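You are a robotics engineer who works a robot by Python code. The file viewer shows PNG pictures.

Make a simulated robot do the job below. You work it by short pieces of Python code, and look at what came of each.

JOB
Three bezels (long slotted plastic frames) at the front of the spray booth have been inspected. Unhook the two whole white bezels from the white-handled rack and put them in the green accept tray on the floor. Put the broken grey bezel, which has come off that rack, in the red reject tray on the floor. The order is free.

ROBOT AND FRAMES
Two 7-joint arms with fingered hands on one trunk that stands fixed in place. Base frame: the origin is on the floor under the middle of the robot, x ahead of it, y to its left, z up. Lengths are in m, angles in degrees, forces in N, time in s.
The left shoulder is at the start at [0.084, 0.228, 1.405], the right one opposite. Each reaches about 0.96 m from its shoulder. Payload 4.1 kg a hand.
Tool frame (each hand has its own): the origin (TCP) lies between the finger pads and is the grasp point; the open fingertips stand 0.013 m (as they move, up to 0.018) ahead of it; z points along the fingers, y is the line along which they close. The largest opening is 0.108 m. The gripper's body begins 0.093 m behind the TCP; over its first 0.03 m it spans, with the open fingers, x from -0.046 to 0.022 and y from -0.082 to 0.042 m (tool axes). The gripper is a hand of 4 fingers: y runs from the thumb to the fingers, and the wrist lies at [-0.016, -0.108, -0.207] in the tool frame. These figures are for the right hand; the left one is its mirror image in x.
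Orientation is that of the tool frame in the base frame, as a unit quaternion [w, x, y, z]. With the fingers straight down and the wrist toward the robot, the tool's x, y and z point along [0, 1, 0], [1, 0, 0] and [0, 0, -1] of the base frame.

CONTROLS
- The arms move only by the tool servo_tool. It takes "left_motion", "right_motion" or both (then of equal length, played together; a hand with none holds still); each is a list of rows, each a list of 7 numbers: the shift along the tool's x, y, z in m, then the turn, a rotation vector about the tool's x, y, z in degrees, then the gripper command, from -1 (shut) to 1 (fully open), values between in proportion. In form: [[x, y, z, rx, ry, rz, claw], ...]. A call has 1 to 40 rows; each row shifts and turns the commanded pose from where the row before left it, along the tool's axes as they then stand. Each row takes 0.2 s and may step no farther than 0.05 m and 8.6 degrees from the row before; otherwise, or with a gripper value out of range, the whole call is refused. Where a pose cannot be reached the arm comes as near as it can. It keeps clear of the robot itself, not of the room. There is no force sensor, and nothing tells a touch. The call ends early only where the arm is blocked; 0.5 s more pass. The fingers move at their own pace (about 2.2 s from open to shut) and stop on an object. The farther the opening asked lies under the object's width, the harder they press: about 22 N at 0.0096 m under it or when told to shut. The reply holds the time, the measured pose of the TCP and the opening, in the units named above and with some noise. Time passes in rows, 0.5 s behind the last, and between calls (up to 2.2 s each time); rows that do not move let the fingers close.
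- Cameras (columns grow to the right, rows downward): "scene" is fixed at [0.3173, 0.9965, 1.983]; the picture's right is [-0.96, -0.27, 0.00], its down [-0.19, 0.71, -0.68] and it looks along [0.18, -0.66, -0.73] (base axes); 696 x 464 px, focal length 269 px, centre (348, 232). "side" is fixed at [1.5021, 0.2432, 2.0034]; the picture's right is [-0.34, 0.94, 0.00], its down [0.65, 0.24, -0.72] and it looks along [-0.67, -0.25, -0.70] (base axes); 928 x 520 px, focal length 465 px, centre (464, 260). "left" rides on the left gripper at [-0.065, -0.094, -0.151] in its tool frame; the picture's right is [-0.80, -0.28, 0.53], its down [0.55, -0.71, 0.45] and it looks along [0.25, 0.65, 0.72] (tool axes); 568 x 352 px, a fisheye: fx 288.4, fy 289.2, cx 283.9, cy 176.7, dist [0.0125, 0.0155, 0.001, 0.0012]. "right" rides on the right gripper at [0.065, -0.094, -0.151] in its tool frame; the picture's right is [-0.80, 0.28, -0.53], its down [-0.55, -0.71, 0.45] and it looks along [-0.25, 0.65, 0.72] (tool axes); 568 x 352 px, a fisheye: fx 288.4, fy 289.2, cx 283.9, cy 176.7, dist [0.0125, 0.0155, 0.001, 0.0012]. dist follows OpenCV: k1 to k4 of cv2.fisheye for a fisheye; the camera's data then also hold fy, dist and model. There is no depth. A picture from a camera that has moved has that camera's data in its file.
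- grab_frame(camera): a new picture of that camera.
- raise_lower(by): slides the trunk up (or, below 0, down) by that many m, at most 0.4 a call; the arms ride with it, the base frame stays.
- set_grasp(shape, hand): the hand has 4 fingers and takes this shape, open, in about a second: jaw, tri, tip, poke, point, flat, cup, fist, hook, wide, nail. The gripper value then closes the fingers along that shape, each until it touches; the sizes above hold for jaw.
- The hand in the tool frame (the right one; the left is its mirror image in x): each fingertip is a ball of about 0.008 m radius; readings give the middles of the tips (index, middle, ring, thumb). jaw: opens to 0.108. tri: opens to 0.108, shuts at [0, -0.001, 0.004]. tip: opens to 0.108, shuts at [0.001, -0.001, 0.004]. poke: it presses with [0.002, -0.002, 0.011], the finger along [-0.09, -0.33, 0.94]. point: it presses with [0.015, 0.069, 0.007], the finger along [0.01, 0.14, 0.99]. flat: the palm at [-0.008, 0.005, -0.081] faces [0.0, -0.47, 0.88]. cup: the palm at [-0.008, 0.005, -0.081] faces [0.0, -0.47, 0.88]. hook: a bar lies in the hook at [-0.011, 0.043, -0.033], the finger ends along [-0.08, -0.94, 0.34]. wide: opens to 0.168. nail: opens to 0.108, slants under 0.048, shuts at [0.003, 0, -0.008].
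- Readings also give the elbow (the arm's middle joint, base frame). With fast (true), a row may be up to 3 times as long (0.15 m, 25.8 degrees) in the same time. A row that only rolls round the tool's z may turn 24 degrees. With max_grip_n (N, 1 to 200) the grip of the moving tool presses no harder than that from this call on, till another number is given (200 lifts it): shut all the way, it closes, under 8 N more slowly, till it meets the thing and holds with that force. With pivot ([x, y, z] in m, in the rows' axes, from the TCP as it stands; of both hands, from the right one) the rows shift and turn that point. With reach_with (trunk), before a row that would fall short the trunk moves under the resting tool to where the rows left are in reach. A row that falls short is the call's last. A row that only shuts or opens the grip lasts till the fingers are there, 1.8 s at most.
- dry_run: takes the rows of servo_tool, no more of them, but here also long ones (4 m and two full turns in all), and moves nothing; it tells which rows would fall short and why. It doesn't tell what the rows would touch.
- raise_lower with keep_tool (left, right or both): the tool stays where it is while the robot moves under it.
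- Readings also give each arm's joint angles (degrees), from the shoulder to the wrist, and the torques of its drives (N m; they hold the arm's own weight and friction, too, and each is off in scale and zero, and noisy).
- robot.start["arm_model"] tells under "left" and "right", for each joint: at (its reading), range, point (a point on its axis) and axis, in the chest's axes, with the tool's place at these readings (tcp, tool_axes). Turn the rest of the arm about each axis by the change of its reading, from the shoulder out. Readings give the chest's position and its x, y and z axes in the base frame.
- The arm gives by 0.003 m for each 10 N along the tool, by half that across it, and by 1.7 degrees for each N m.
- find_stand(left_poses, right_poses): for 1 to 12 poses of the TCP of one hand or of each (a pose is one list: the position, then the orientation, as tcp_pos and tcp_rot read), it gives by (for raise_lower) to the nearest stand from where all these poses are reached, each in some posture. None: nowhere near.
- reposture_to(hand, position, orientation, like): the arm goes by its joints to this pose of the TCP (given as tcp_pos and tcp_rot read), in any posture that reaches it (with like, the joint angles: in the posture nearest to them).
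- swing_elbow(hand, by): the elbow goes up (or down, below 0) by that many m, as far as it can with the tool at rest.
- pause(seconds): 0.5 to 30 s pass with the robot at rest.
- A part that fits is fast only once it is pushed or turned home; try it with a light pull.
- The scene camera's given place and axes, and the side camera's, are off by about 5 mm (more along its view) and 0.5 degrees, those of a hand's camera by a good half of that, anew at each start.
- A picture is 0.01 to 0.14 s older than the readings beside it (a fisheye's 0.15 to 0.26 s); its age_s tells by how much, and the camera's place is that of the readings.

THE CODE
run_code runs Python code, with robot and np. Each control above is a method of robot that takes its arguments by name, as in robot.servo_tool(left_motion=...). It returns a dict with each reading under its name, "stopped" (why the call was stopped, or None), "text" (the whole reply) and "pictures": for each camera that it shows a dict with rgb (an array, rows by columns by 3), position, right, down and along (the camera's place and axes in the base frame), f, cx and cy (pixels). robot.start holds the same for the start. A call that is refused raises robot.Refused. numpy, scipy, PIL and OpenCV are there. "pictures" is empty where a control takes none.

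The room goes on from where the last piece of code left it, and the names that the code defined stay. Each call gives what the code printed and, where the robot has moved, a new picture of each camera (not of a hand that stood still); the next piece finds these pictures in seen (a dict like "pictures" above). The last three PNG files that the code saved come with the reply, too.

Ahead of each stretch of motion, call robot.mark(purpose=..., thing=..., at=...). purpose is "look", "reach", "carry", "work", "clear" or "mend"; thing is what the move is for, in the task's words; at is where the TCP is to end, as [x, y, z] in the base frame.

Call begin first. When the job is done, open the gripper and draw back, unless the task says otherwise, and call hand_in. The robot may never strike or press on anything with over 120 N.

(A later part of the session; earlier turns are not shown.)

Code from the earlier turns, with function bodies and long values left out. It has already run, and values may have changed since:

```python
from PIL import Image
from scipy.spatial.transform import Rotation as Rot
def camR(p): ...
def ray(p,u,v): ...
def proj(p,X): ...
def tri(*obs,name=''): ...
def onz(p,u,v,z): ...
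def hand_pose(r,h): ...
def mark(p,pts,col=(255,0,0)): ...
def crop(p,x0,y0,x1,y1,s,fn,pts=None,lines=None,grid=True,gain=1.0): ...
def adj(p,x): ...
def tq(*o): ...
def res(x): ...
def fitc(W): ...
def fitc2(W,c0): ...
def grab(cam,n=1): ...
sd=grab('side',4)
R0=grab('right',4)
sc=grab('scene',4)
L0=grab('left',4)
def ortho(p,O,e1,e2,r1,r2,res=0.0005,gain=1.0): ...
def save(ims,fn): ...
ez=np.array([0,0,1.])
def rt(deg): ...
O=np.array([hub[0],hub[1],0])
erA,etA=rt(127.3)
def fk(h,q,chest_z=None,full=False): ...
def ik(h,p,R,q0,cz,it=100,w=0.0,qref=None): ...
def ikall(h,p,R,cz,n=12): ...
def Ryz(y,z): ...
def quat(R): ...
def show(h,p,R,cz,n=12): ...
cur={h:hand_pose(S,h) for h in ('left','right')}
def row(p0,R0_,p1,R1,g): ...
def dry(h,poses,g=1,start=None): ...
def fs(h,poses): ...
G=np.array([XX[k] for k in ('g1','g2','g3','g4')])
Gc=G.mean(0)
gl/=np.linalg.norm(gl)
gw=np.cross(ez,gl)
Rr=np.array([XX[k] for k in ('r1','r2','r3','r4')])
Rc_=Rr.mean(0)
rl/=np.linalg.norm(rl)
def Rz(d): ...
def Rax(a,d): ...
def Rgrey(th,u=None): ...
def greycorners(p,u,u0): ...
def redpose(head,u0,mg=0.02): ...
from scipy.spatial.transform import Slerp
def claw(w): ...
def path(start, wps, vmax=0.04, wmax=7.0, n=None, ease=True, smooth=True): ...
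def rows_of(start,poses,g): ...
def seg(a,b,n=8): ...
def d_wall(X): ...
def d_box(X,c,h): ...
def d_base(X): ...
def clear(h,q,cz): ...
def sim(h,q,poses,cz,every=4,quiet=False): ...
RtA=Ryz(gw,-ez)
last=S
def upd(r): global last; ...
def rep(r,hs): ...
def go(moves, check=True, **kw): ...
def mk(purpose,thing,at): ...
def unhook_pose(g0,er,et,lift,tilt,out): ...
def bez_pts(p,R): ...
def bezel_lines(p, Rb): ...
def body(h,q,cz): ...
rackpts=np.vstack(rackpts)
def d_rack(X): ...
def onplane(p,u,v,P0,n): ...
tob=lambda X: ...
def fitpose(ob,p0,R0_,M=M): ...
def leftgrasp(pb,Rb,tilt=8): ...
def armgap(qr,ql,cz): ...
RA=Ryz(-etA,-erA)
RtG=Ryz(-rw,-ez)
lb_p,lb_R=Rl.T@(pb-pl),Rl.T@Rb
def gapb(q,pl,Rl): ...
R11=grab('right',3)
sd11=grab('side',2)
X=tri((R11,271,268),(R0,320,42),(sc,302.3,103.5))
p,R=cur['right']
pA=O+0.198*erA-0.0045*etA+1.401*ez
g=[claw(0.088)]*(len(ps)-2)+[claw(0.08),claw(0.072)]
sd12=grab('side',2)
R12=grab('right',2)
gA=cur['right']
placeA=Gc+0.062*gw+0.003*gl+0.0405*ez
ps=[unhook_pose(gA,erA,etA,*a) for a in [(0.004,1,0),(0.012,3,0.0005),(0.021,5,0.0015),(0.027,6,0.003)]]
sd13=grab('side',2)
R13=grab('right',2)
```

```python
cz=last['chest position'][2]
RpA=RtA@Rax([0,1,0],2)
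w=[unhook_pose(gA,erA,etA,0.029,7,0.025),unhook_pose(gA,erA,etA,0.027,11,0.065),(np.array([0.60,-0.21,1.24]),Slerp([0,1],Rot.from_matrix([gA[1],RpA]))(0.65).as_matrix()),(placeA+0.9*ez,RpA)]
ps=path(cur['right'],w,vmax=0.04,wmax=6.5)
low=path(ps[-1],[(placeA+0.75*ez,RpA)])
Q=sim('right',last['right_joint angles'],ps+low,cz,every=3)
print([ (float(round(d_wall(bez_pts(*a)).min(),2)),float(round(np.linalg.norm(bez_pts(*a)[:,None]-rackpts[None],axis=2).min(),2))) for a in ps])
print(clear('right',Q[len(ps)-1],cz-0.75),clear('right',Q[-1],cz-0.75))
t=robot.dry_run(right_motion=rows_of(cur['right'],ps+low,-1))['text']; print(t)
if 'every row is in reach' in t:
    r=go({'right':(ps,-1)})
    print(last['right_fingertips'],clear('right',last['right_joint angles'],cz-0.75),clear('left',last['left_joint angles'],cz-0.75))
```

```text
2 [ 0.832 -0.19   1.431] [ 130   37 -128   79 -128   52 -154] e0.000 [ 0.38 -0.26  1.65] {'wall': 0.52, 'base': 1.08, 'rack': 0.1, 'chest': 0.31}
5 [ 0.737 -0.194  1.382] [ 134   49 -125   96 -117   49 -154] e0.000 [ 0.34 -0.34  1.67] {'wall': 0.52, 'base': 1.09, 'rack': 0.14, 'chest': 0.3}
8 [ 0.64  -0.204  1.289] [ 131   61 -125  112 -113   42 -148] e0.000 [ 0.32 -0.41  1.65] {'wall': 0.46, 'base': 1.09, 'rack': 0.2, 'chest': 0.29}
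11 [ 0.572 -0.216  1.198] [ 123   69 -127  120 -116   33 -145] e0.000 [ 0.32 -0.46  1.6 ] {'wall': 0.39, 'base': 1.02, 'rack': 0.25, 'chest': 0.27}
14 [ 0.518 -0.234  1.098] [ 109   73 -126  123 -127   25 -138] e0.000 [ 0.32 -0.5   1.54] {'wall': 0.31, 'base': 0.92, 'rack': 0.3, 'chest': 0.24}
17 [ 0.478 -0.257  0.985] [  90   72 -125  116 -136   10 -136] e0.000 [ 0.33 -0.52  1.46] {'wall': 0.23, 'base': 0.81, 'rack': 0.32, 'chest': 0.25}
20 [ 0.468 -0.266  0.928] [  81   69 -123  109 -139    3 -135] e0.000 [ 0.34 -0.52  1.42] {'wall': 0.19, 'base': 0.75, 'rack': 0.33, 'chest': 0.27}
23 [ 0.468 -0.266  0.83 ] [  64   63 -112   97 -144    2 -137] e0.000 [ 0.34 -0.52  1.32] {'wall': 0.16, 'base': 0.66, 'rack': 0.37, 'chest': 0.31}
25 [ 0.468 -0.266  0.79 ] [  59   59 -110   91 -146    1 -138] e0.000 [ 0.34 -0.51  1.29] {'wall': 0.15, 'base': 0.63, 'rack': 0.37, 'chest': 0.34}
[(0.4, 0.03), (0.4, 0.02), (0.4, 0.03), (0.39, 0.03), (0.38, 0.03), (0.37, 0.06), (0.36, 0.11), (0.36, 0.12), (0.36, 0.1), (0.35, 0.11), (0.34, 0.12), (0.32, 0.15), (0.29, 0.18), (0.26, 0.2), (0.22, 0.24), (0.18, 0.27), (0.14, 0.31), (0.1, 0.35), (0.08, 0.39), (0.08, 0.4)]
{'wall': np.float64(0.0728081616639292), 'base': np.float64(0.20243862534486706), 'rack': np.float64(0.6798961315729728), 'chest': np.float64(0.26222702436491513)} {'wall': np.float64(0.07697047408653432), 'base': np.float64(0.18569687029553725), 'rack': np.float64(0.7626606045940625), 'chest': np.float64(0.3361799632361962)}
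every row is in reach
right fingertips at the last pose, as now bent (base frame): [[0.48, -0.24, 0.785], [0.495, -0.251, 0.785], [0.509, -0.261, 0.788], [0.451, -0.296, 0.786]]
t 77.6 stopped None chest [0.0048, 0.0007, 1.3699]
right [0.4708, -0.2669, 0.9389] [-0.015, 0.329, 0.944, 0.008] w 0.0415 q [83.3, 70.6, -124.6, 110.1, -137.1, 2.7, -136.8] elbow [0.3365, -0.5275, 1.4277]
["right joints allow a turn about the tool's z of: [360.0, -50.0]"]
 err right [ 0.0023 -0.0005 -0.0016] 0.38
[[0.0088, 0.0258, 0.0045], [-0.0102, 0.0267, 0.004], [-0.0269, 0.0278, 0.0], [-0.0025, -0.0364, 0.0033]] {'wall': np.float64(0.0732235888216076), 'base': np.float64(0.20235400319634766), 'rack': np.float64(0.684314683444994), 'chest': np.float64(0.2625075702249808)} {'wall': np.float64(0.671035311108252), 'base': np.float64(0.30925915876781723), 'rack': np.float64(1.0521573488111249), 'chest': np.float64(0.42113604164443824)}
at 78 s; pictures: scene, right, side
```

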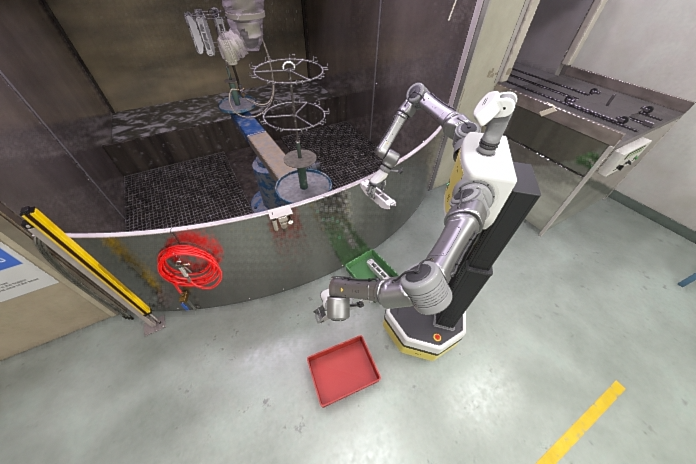

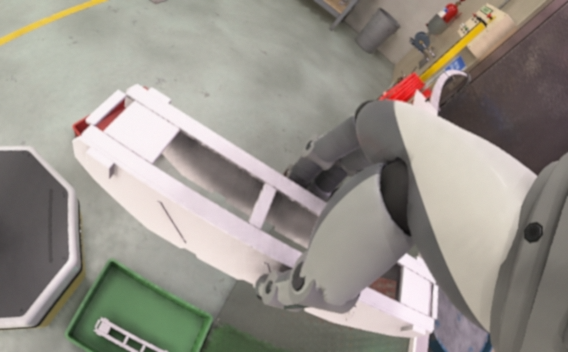

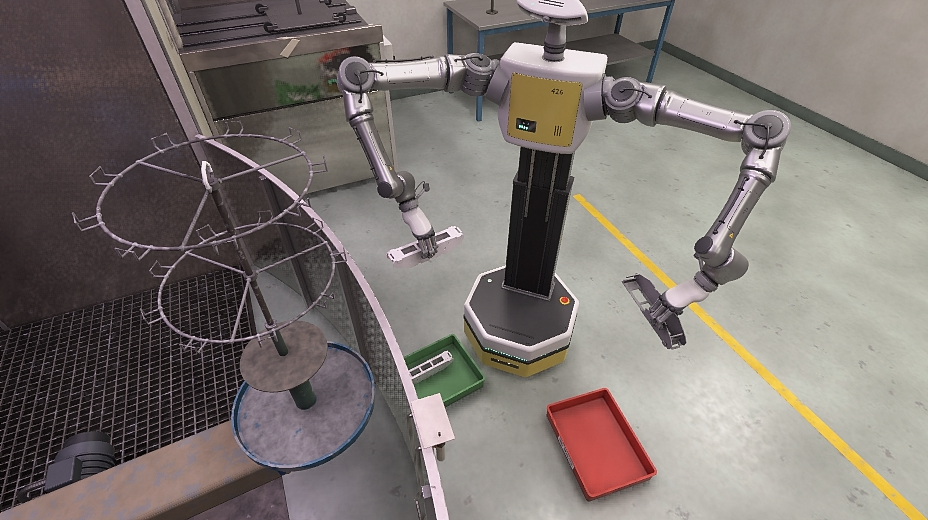

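```python
print(dry('left',[(cur['left'][0]-0.17*ez,cur['left'][1])],-1)['text'].split('\n')[0], dry('right',[(cur['right'][0]-0.17*ez,cur['right'][1])],-1)['text'].split('\n')[0])
sd14=grab('side',2); p14,Rr14=cur['right']; pl14,Rl14=cur['left']
for by in (-0.4,-0.355):
    r=robot.raise_lower(by=by); upd(r); rep(r,['right','left'])
    if r['stopped']: break
R15=grab('right',2); L15=grab('left',2); sd15=grab('side',2)
p,R=cur['right']; pl,Rl=cur['left']
crop(R15,50,50,460,352,3,'a.png',lines=bezel_lines(p+R@[-0.002,-0.005,-0.023],R@Rax([0,1,0],-2)))
crop(L15,200,40,568,352,3,'b.png',lines=bezel_lines(pl+Rl@lb_p,Rl@lb_R)+[np.vstack([Rr,Rr[:1]])])
crop(sd14,610,260,720,360,9,'c.png',lines=bezel_lines(pl14+Rl14@lb_p,Rl14@lb_R))
```

```text
every row is in reach every row is in reach
t 83.2 stopped None chest [0.0029, 0.0014, 0.9717]
right [0.4707, -0.267, 0.5405] [-0.016, 0.329, 0.944, 0.007] w 0.0423 q [83.2, 70.1, -124.5, 110.0, -139.4, 3.0, -134.3] elbow [0.34, -0.5241, 1.0305]
left [0.5017, 0.5001, 0.5416] [0.001, 0.946, 0.324, 0.001] w 0.0446 q [53.6, 88.6, -90.1, 97.3, 140.0, -25.4, -72.8] elbow [0.2092, 0.5993, 0.9972]
t 87.9 stopped None chest [0.0021, -0.0003, 0.6162]
right [0.4703, -0.2672, 0.1847] [-0.016, 0.329, 0.944, 0.007] w 0.0423 q [83.6, 70.0, -124.9, 109.8, -138.9, 2.7, -134.6] elbow [0.3378, -0.5229, 0.677]
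left [0.4998, 0.5005, 0.1861] [0.001, 0.946, 0.323, 0.001] w 0.0449 q [53.5, 88.6, -89.9, 97.2, 139.8, -25.5, -72.7] elbow [0.2093, 0.6006, 0.6428]
at 88 s; pictures: scene, right, left, side, a.png, b.png, c.png
```

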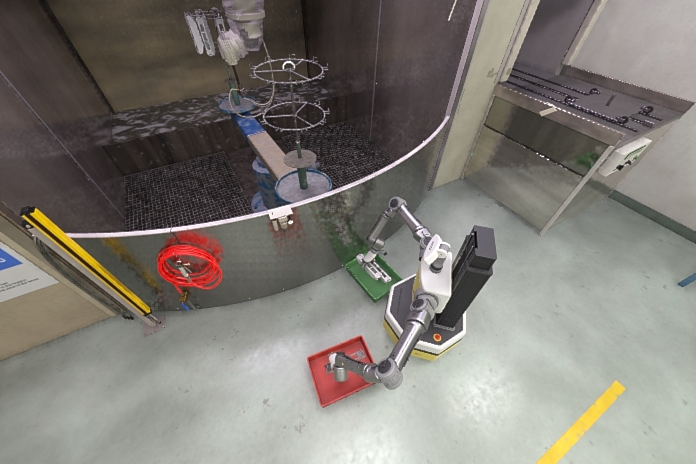

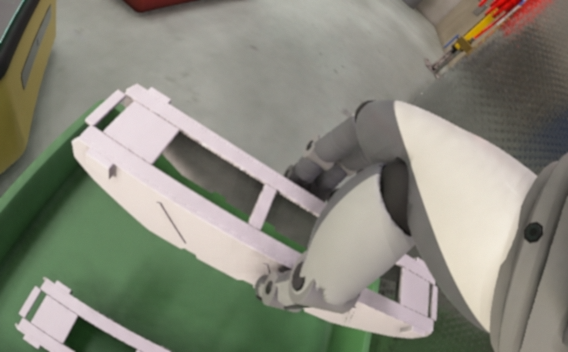

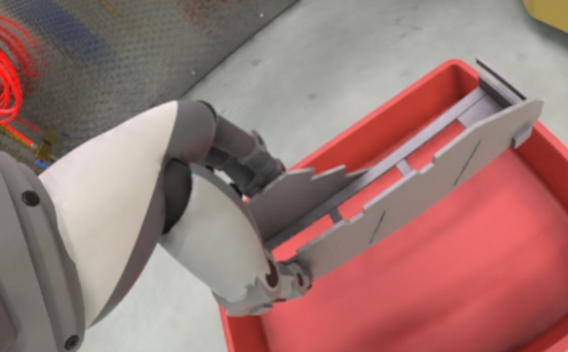

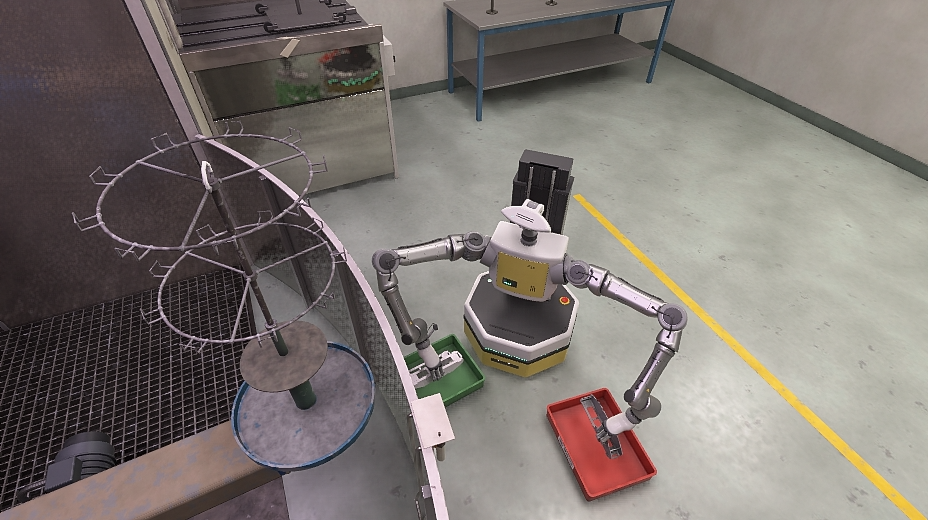

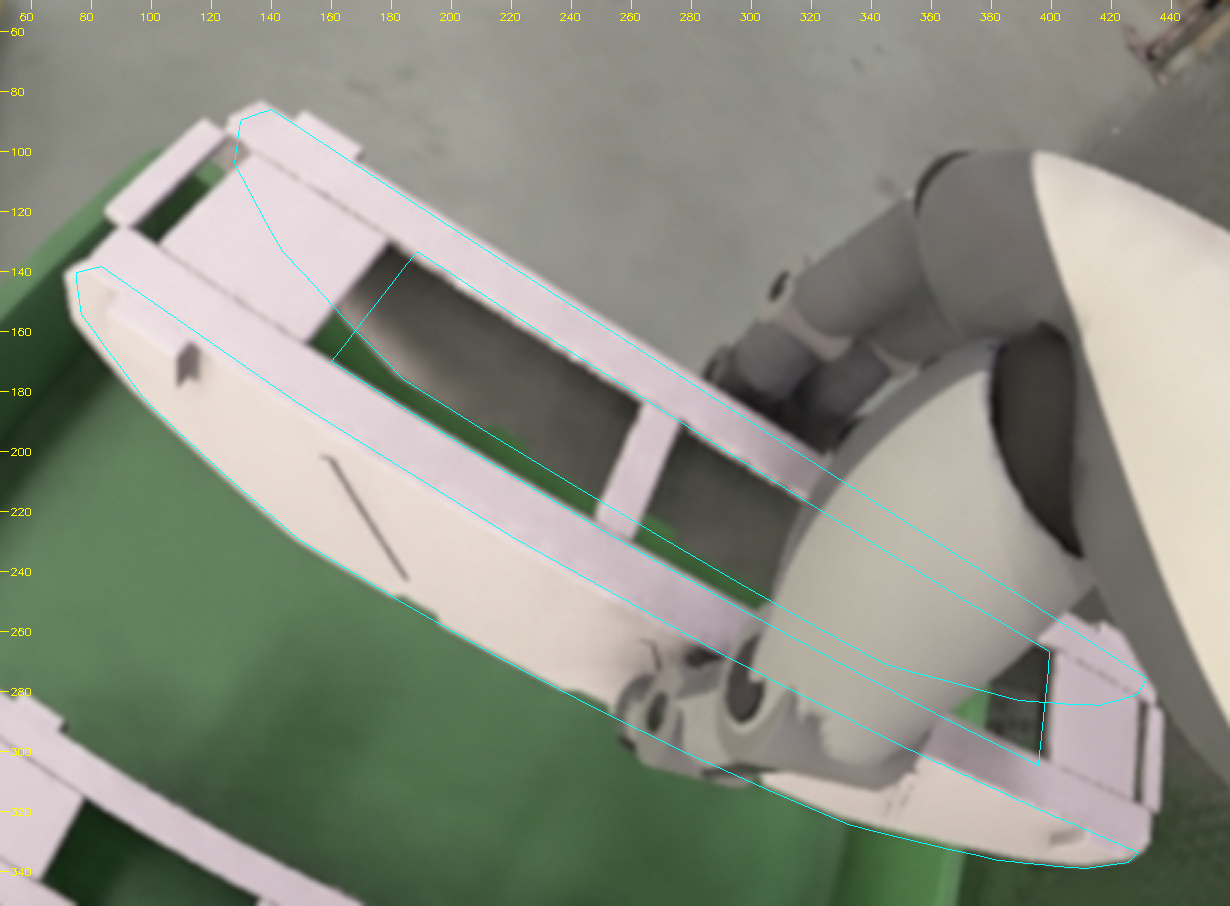

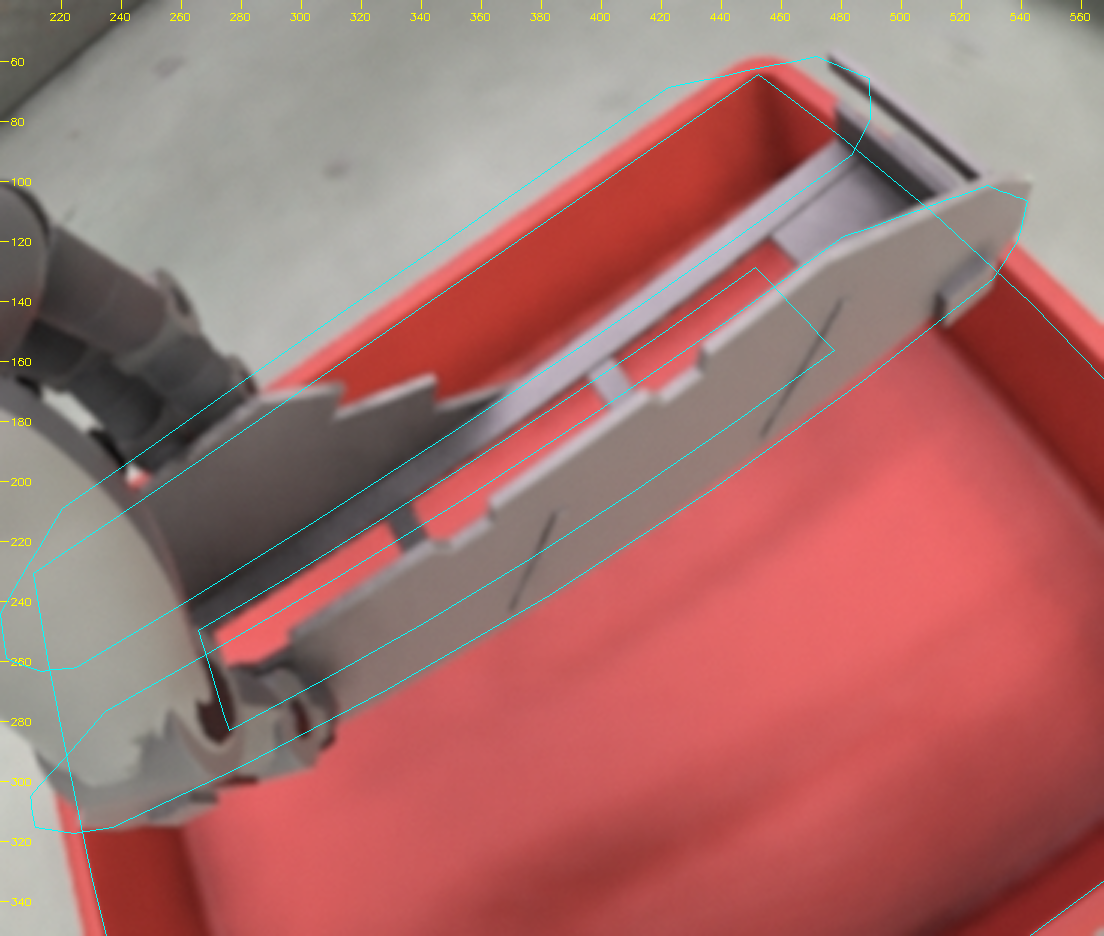

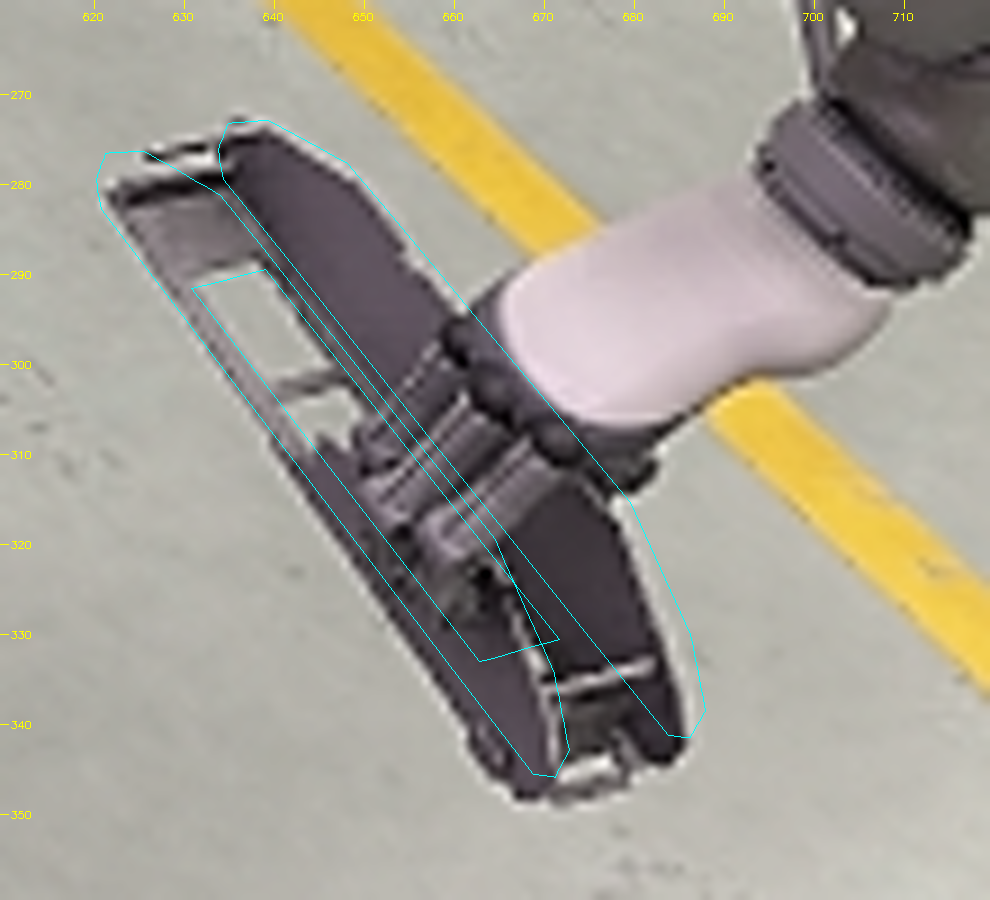

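```python
MWb=dict(a=[0.088,0.015,0],b=[0.088,-0.015,0],c=[-0.088,0.015,0],d=[-0.088,-0.015,0],e=[0.13,-0.026,0],f=[-0.13,-0.026,0]); MWb={k:np.array(v) for k,v in MWb.items()}
def in_tool(c,p,R):
    q=dict(c); q['position']=R.T@(c['position']-p)
    for k in ('right','down','along'): q[k]=R.T@c[k]
    return q
cR=in_tool(R15,*cur['right'])
for nm,uvs in (('B before touch',[(199,129.5),(173.5,163),(397,271.5),(394.5,305),(96,127),(421.5,333.5)]),('A',[(179.5,130),(151.5,163.5),(401.5,266),(399.5,302),(79,137),(433,331)])):
    a,b=fitpose([(cR,n,uv) for n,uv in zip('abcdef',uvs)],np.array([0,0,-0.023]),np.eye(3),MWb); print(nm,a,np.degrees(Rot.from_matrix(b).as_rotvec()))
wa_p,wa_R=a,b
cL=in_tool(L15,*cur['left']); cS=in_tool(sd14,pl14,Rl14)
ob=[(cL,n,uv) for n,uv in dict(n1b=(296,251),n2a=(345,220),n2b=(363,206),n3a=(415,170),f2=(286,171),f3=(314,168),f4=(312,179),f5=(344,165)).items()]
ob+=[(cS,n,uv) for n,uv in dict(cl=(671.5,335.5),cr=(682,333),b1l=(640.5,302.5)).items()]
lb_p2,lb_R2=fitpose(ob,lb_p,lb_R); print(lb_p,lb_p2,np.degrees(Rot.from_matrix(lb_R2@lb_R.T).as_rotvec()))
print(lb_R2, 'TCP in bezel',lb_R2.T@-lb_p2)
crop(cL,200,40,568,352,3,'b.png',lines=bezel_lines(lb_p2,lb_R2))
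crop(cS,610,260,720,360,9,'c.png',lines=bezel_lines(lb_p2,lb_R2))
crop(cR,50,50,460,352,3,'a.png',lines=bezel_lines(wa_p,wa_R))
```

```text
res [ 0.6 -0.2  0.  -0.3 -1.4 -1.  -0.2  0.4 -0.2  0.5  0.9  0.5]
B before touch [-0.009  -0.0004 -0.0198] [4.4583 2.7963 0.0361]
res [ 0.5  0.2  0.1  0.4 -0.1 -1.8 -0.7 -0.1 -0.3 -0.3  0.5  1. ]
A [ 0.0012 -0.0031 -0.022 ] [ 1.8322 -4.2637  0.432 ]
res [-0.3 -0.2  0.7 -0.4 -0.5  2.9 -0.1 -0.4 -0.7  2.2  0.1 -0.8  0.4 -0.1  0.2  0.2 -3.2 -1.6 -0.2 -2.7 -4.8  0.5]
[-0.0498  0.0032  0.0302] [-0.0509  0.0053  0.0407] [ 1.0648 -0.2511 -1.407 ]
[[ 0.9997 -0.0255  0.0004]
 [-0.0255 -0.9996  0.0138]
 [ 0.0001 -0.0138 -0.9999]] TCP in bezel [0.051  0.0046 0.0407]
at 88 s; pictures: b.png, c.png, a.png
```

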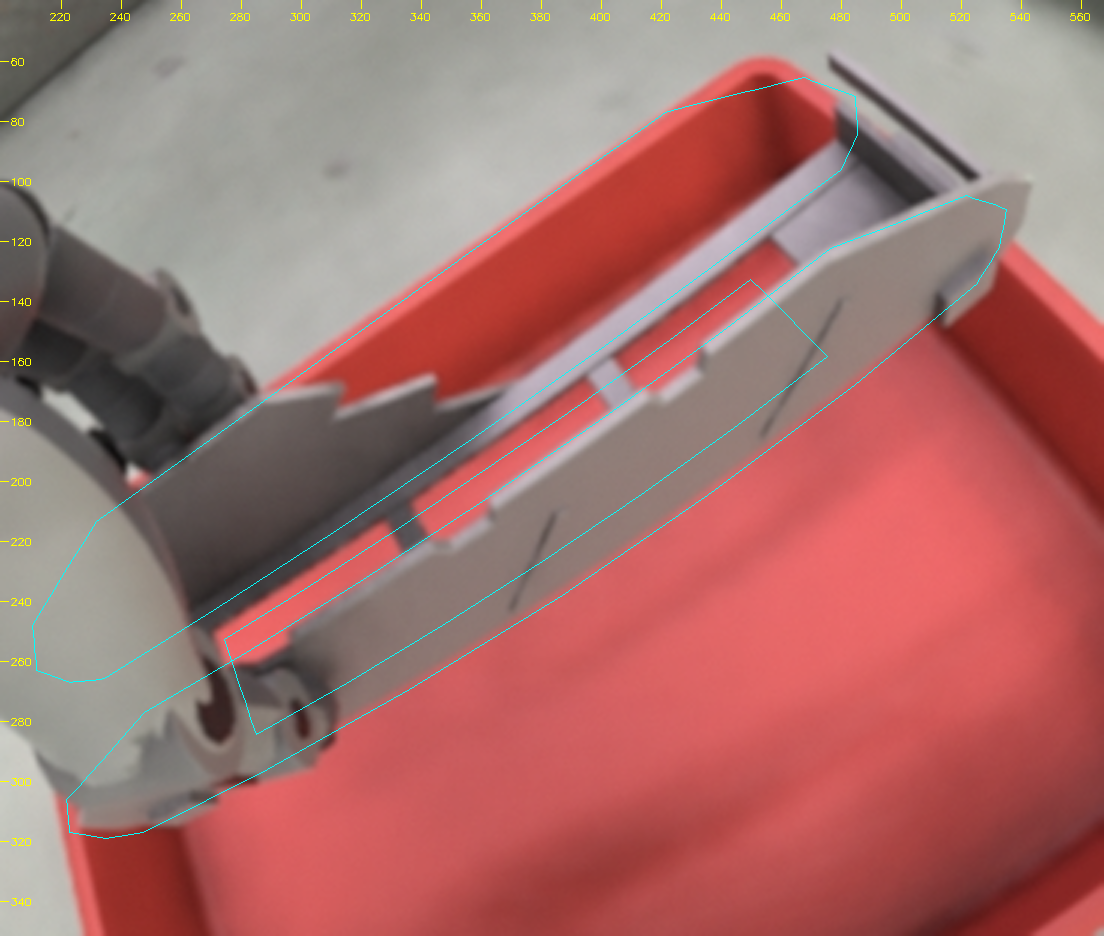

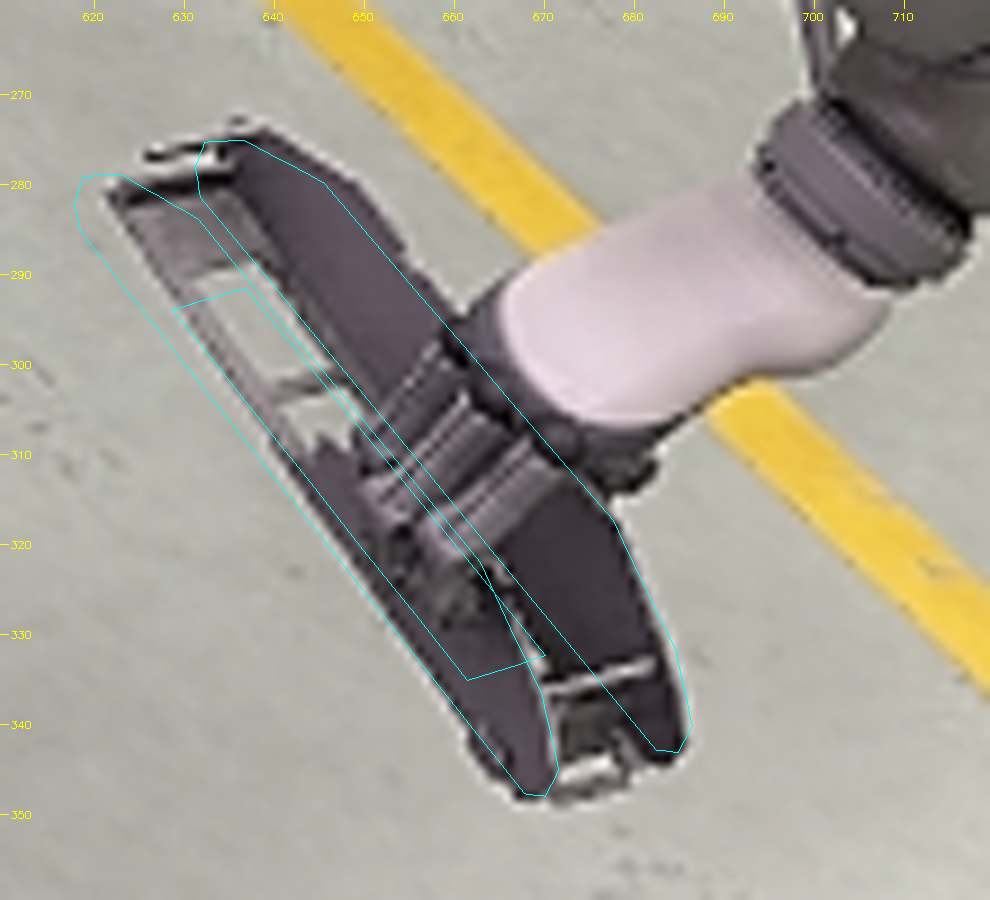

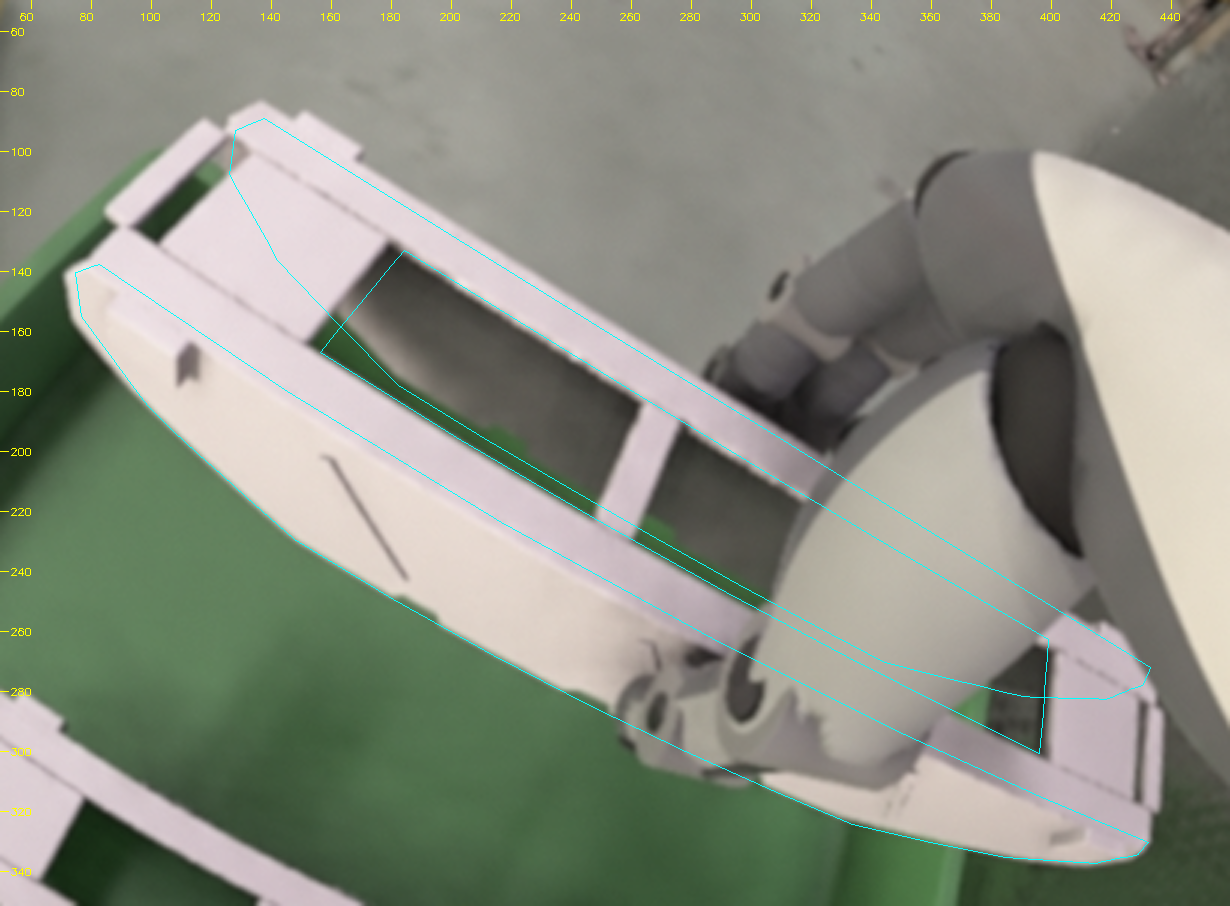

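```python
ex,ey=np.array([1.,0,0]),np.array([0,1.,0])
print(last['left_fingertips'],last['right_fingertips'])
Image.fromarray(np.vstack([ortho(cL,-0.0255*ey,ex,-ez,(-0.2,0.1),(-0.06,0.04),res=0.0003),ortho(cS,0.0255*ey,ex,-ez,(-0.2,0.1),(-0.06,0.04),res=0.0003),ortho(cR,-0.031*ey,ex,-ez,(-0.15,0.15),(-0.06,0.04),res=0.0003)])).save('a.png')
```

```text
[[-0.0089, 0.0311, 0.0044], [0.009, 0.0318, 0.0043], [0.0277, 0.0303, 0.0004], [0.0027, -0.0314, 0.0021]] [[0.0088, 0.0258, 0.0045], [-0.0084, 0.0269, 0.0034], [-0.0262, 0.0271, 0.0003], [-0.0025, -0.0364, 0.0033]]
Traceback (most recent call last):
  File "code47", line 4, in <module>
    Image.fromarray(np.vstack([ortho(cL,-0.0255*ey,ex,-ez,(-0.2,0.1),(-0.06,0.04),res=0.0003),ortho(cS,0.0255*ey,ex,-ez,(-0.2,0.1),(-0.06,0.04),res=0.0003),ortho(cR,-0.031*ey,ex,-ez,(-0.15,0.15),(-0.06,0.04),res=0.0003)])).save('a.png')
                    ~~~~~~~~~^^^^^^^^^^^^^^^^^^^^^^^^^^^^^^^^^^^^^^^^^^^^^^^^^^^^^^^^^^^^^^^^^^^^^^^^^^^^^^^^^^^^^^^^^^^^^^^^^^^^^^^^^^^^^^^^^^^^^^^^^^^^^^^^^^^^^^^^^^^^^^^^^^^^^^^^^^^^^^^^^^^^^^^^^^^^^^^^^^^^^^^^^^^^^^^^
ValueError: all the input array dimensions except for the concatenation axis must match exactly, but along dimension 1, the array at index 0 has size 1001 and the array at index 2 has size 1000
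at 88 s; pictures: none, as the robot has not moved
```

```python
ims=[ortho(cL,-0.0255*ey,ex,-ez,(-0.2,0.1),(-0.06,0.04),res=0.0003),ortho(cS,0.0255*ey,ex,-ez,(-0.2,0.1),(-0.06,0.04),res=0.0003),ortho(cR,-0.031*ey,ex,-ez,(-0.15,0.15),(-0.06,0.04),res=0.0003)]
Image.fromarray(np.vstack([i[:,:1000] for i in ims])).save('a.png')
```

```text
at 88 s; pictures: a.png
```

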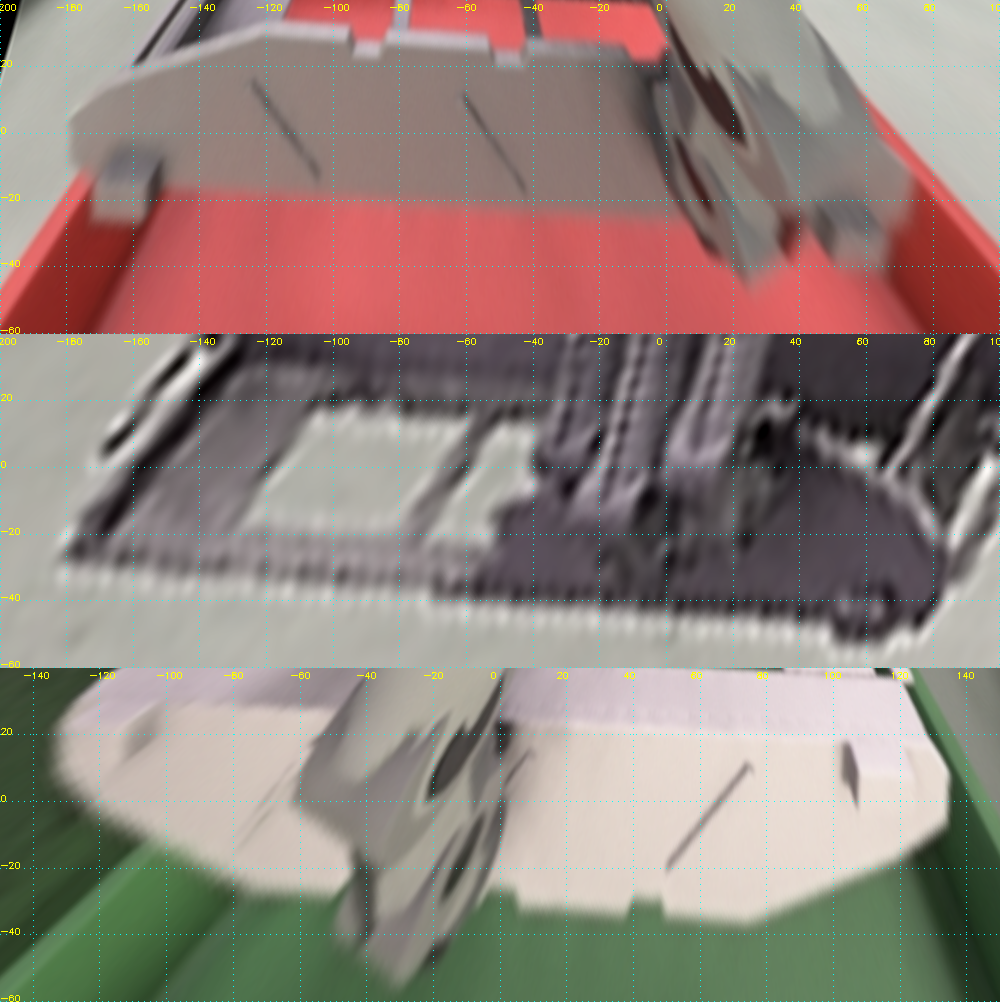

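```python
RpA=RtA@Rax([0,1,0],3.7); placeA=Gc+0.06*gw+0.003*gl+0.0378*ez
RpG=RtG@Rax([0,1,0],3.6)@Rax([1,0,0],2); placeG=Rc_+0.04*rl+0.0358*ez
psR=path(cur['right'],[(placeA+0.016*ez,RpA)],n=6)+[(placeA+0.007*ez,RpA),(placeA+0.002*ez,RpA),(placeA,RpA)]
psL=path(cur['left'],[(placeG+0.016*ez,RpG)],n=6)+[(placeG+0.007*ez,RpG),(placeG+0.002*ez,RpG),(placeG,RpG)]
cz=last['chest position'][2]
sim('right',last['right_joint angles'],psR,cz,every=9); sim('left',last['left_joint angles'],psL,cz,every=9)
mk('carry','last white bezel into the green accept tray (right hand) and broken grey bezel into the red reject tray (left hand)',placeA)
r=go({'right':(psR,-1),'left':(psL,-1)})
R16=grab('right',2); L16=grab('left',2)
crop(R16,0,50,460,352,3,'a.png',lines=bezel_lines(cur['right'][0]+cur['right'][1]@wa_p,cur['right'][1]@wa_R))
a=crop(L15,200,40,568,352,2,None); b=crop(L16,200,40,568,352,2,None); save([a,b],'b.png')
```

```text
8 [ 0.467 -0.268  0.038] [  61   59 -113   90 -145   -2 -136] e0.000 [ 0.35 -0.5   0.54] {'wall': 0.07, 'base': 0.19, 'rack': 0.75, 'chest': 0.34}
8 [0.502 0.505 0.036] [ 39  71 -83  78 141 -21 -85] e0.000 [0.24 0.57 0.52] {'wall': 0.67, 'base': 0.28, 'rack': 1.06, 'chest': 0.41}
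t 90.2 stopped None chest [0.0005, -0.0001, 0.6175]
right [0.466, -0.2687, 0.0367] [-0.031, 0.332, 0.943, 0.009] w 0.0423 q [60.2, 58.8, -112.4, 90.0, -145.1, -1.7, -136.3] elbow [0.3497, -0.5068, 0.5435]
left [0.504, 0.5056, 0.0421] [-0.026, 0.946, 0.323, 0.026] w 0.0455 q [38.3, 72.0, -81.8, 79.0, 139.2, -21.1, -83.9] elbow [0.2397, 0.574, 0.5261]
["left joints allow a turn about the tool's z of: [160.0, -50.0]", "right joints allow a turn about the tool's z of: [50.0, -70.0]"]
 err right [-0.0012 -0.0007 -0.0011] 0.25
 err left [0.0015 0.0004 0.0063] 0.23
at 90 s; pictures: scene, right, left, side, a.png, b.png
```

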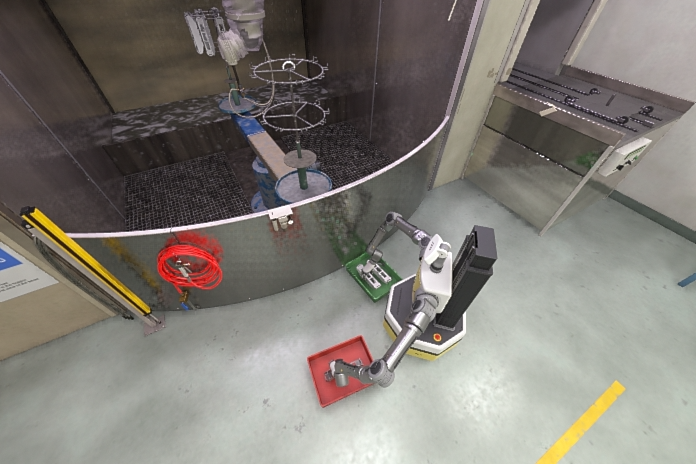

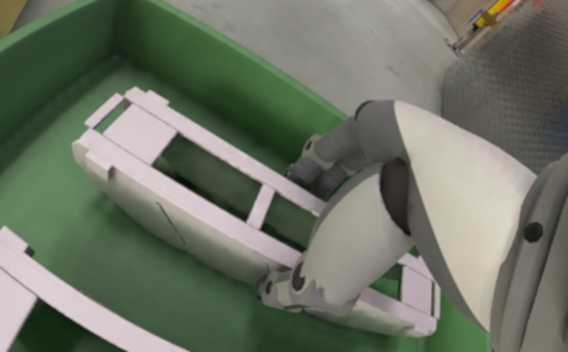

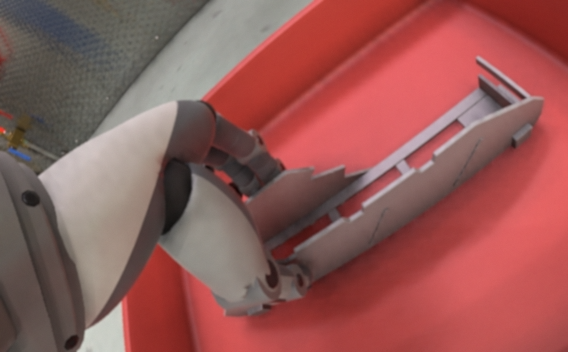

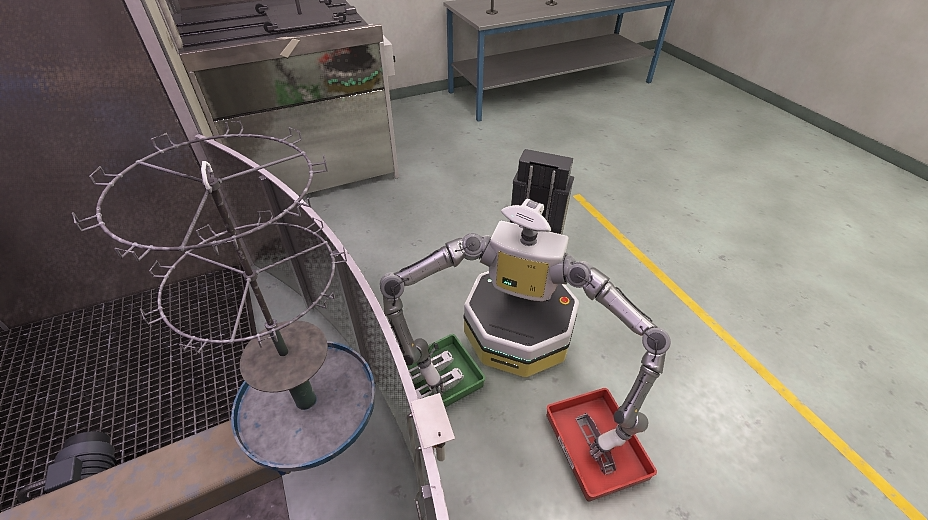

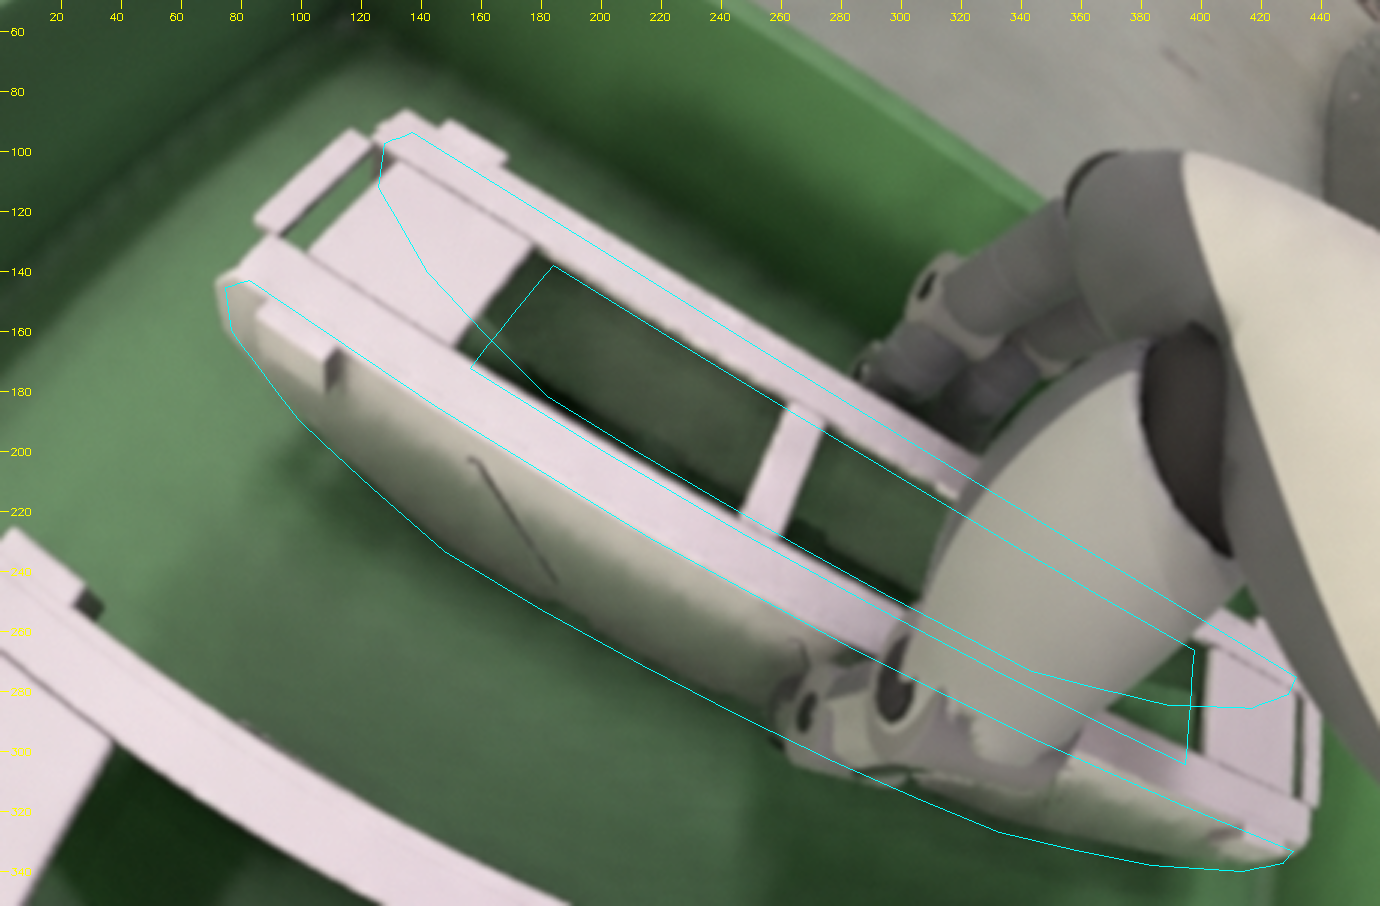

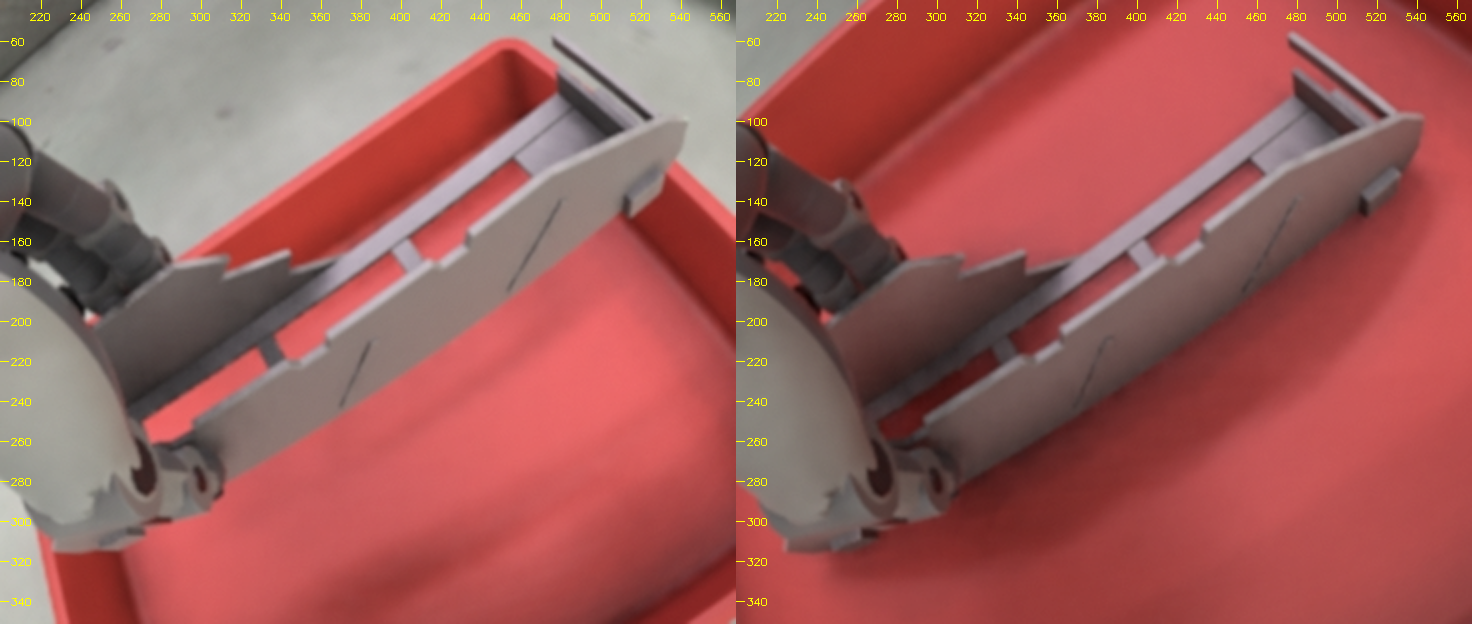

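```python
mv={}
for h,wd in (('right',0.072),('left',0.08)):
    p,R=cur[h]; ps=[(p,R)]+path(cur[h],[(p+0.2*ez,R)],n=7)
    mv[h]=(ps,[claw(wd)]*4+list(np.linspace(claw(wd),1,5)[1:]))
sim('right',last['right_joint angles'],mv['right'][0],cz,every=4)
mk('clear','bezels in the green accept tray and the red reject tray',cur['right'][0]+0.2*ez)
r=go(mv)
R17=grab('right',1); L17=grab('left',1); sd17=grab('side',2); sc17=grab('scene',2)
crop(sd17,390,320,680,510,4,'a.png',lines=[np.vstack([G,G[:1]]),np.vstack([Rr,Rr[:1]])])
crop(sc17,295,235,415,415,6,'b.png',lines=[np.vstack([G,G[:1]]),np.vstack([Rr,Rr[:1]])])
save([crop(sd,60,105,390,470,2,None),crop(sd17,60,105,390,470,2,None)],'c.png')
```

```text
3 [ 0.466 -0.269  0.117] [  72   65 -119  102 -142    1 -135] e0.000 [ 0.35 -0.52  0.61] {'wall': 0.07, 'base': 0.19, 'rack': 0.72, 'chest': 0.29}
7 [ 0.466 -0.269  0.237] [  98   70 -137  114 -137   -1 -129] e0.000 [ 0.34 -0.51  0.74] {'wall': 0.08, 'base': 0.23, 'rack': 0.65, 'chest': 0.26}
t 94.1 stopped None chest [0.0027, -0.0002, 0.6212]
right [0.4655, -0.2686, 0.2368] [-0.03, 0.331, 0.943, 0.01] w 0.1055 q [96.5, 70.2, -135.7, 113.6, -137.3, -0.8, -129.6] elbow [0.3408, -0.5124, 0.7382]
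left [0.5049, 0.5039, 0.2357] [-0.026, 0.946, 0.322, 0.023] w 0.1039 q [60.0, 93.7, -93.7, 105.1, 127.5, -23.5, -60.2] elbow [0.1931, 0.6034, 0.6808]
["left joints allow a turn about the tool's z of: [170.0, -10.0]", "right joints allow a turn about the tool's z of: [360.0, -40.0]"]
 err right [-0.0005  0.0001  0.0001] 0.19
 err left [ 0.0009 -0.0017 -0.0064] 0.36
at 94 s; pictures: scene, right, left, side, a.png, b.png, c.png
```

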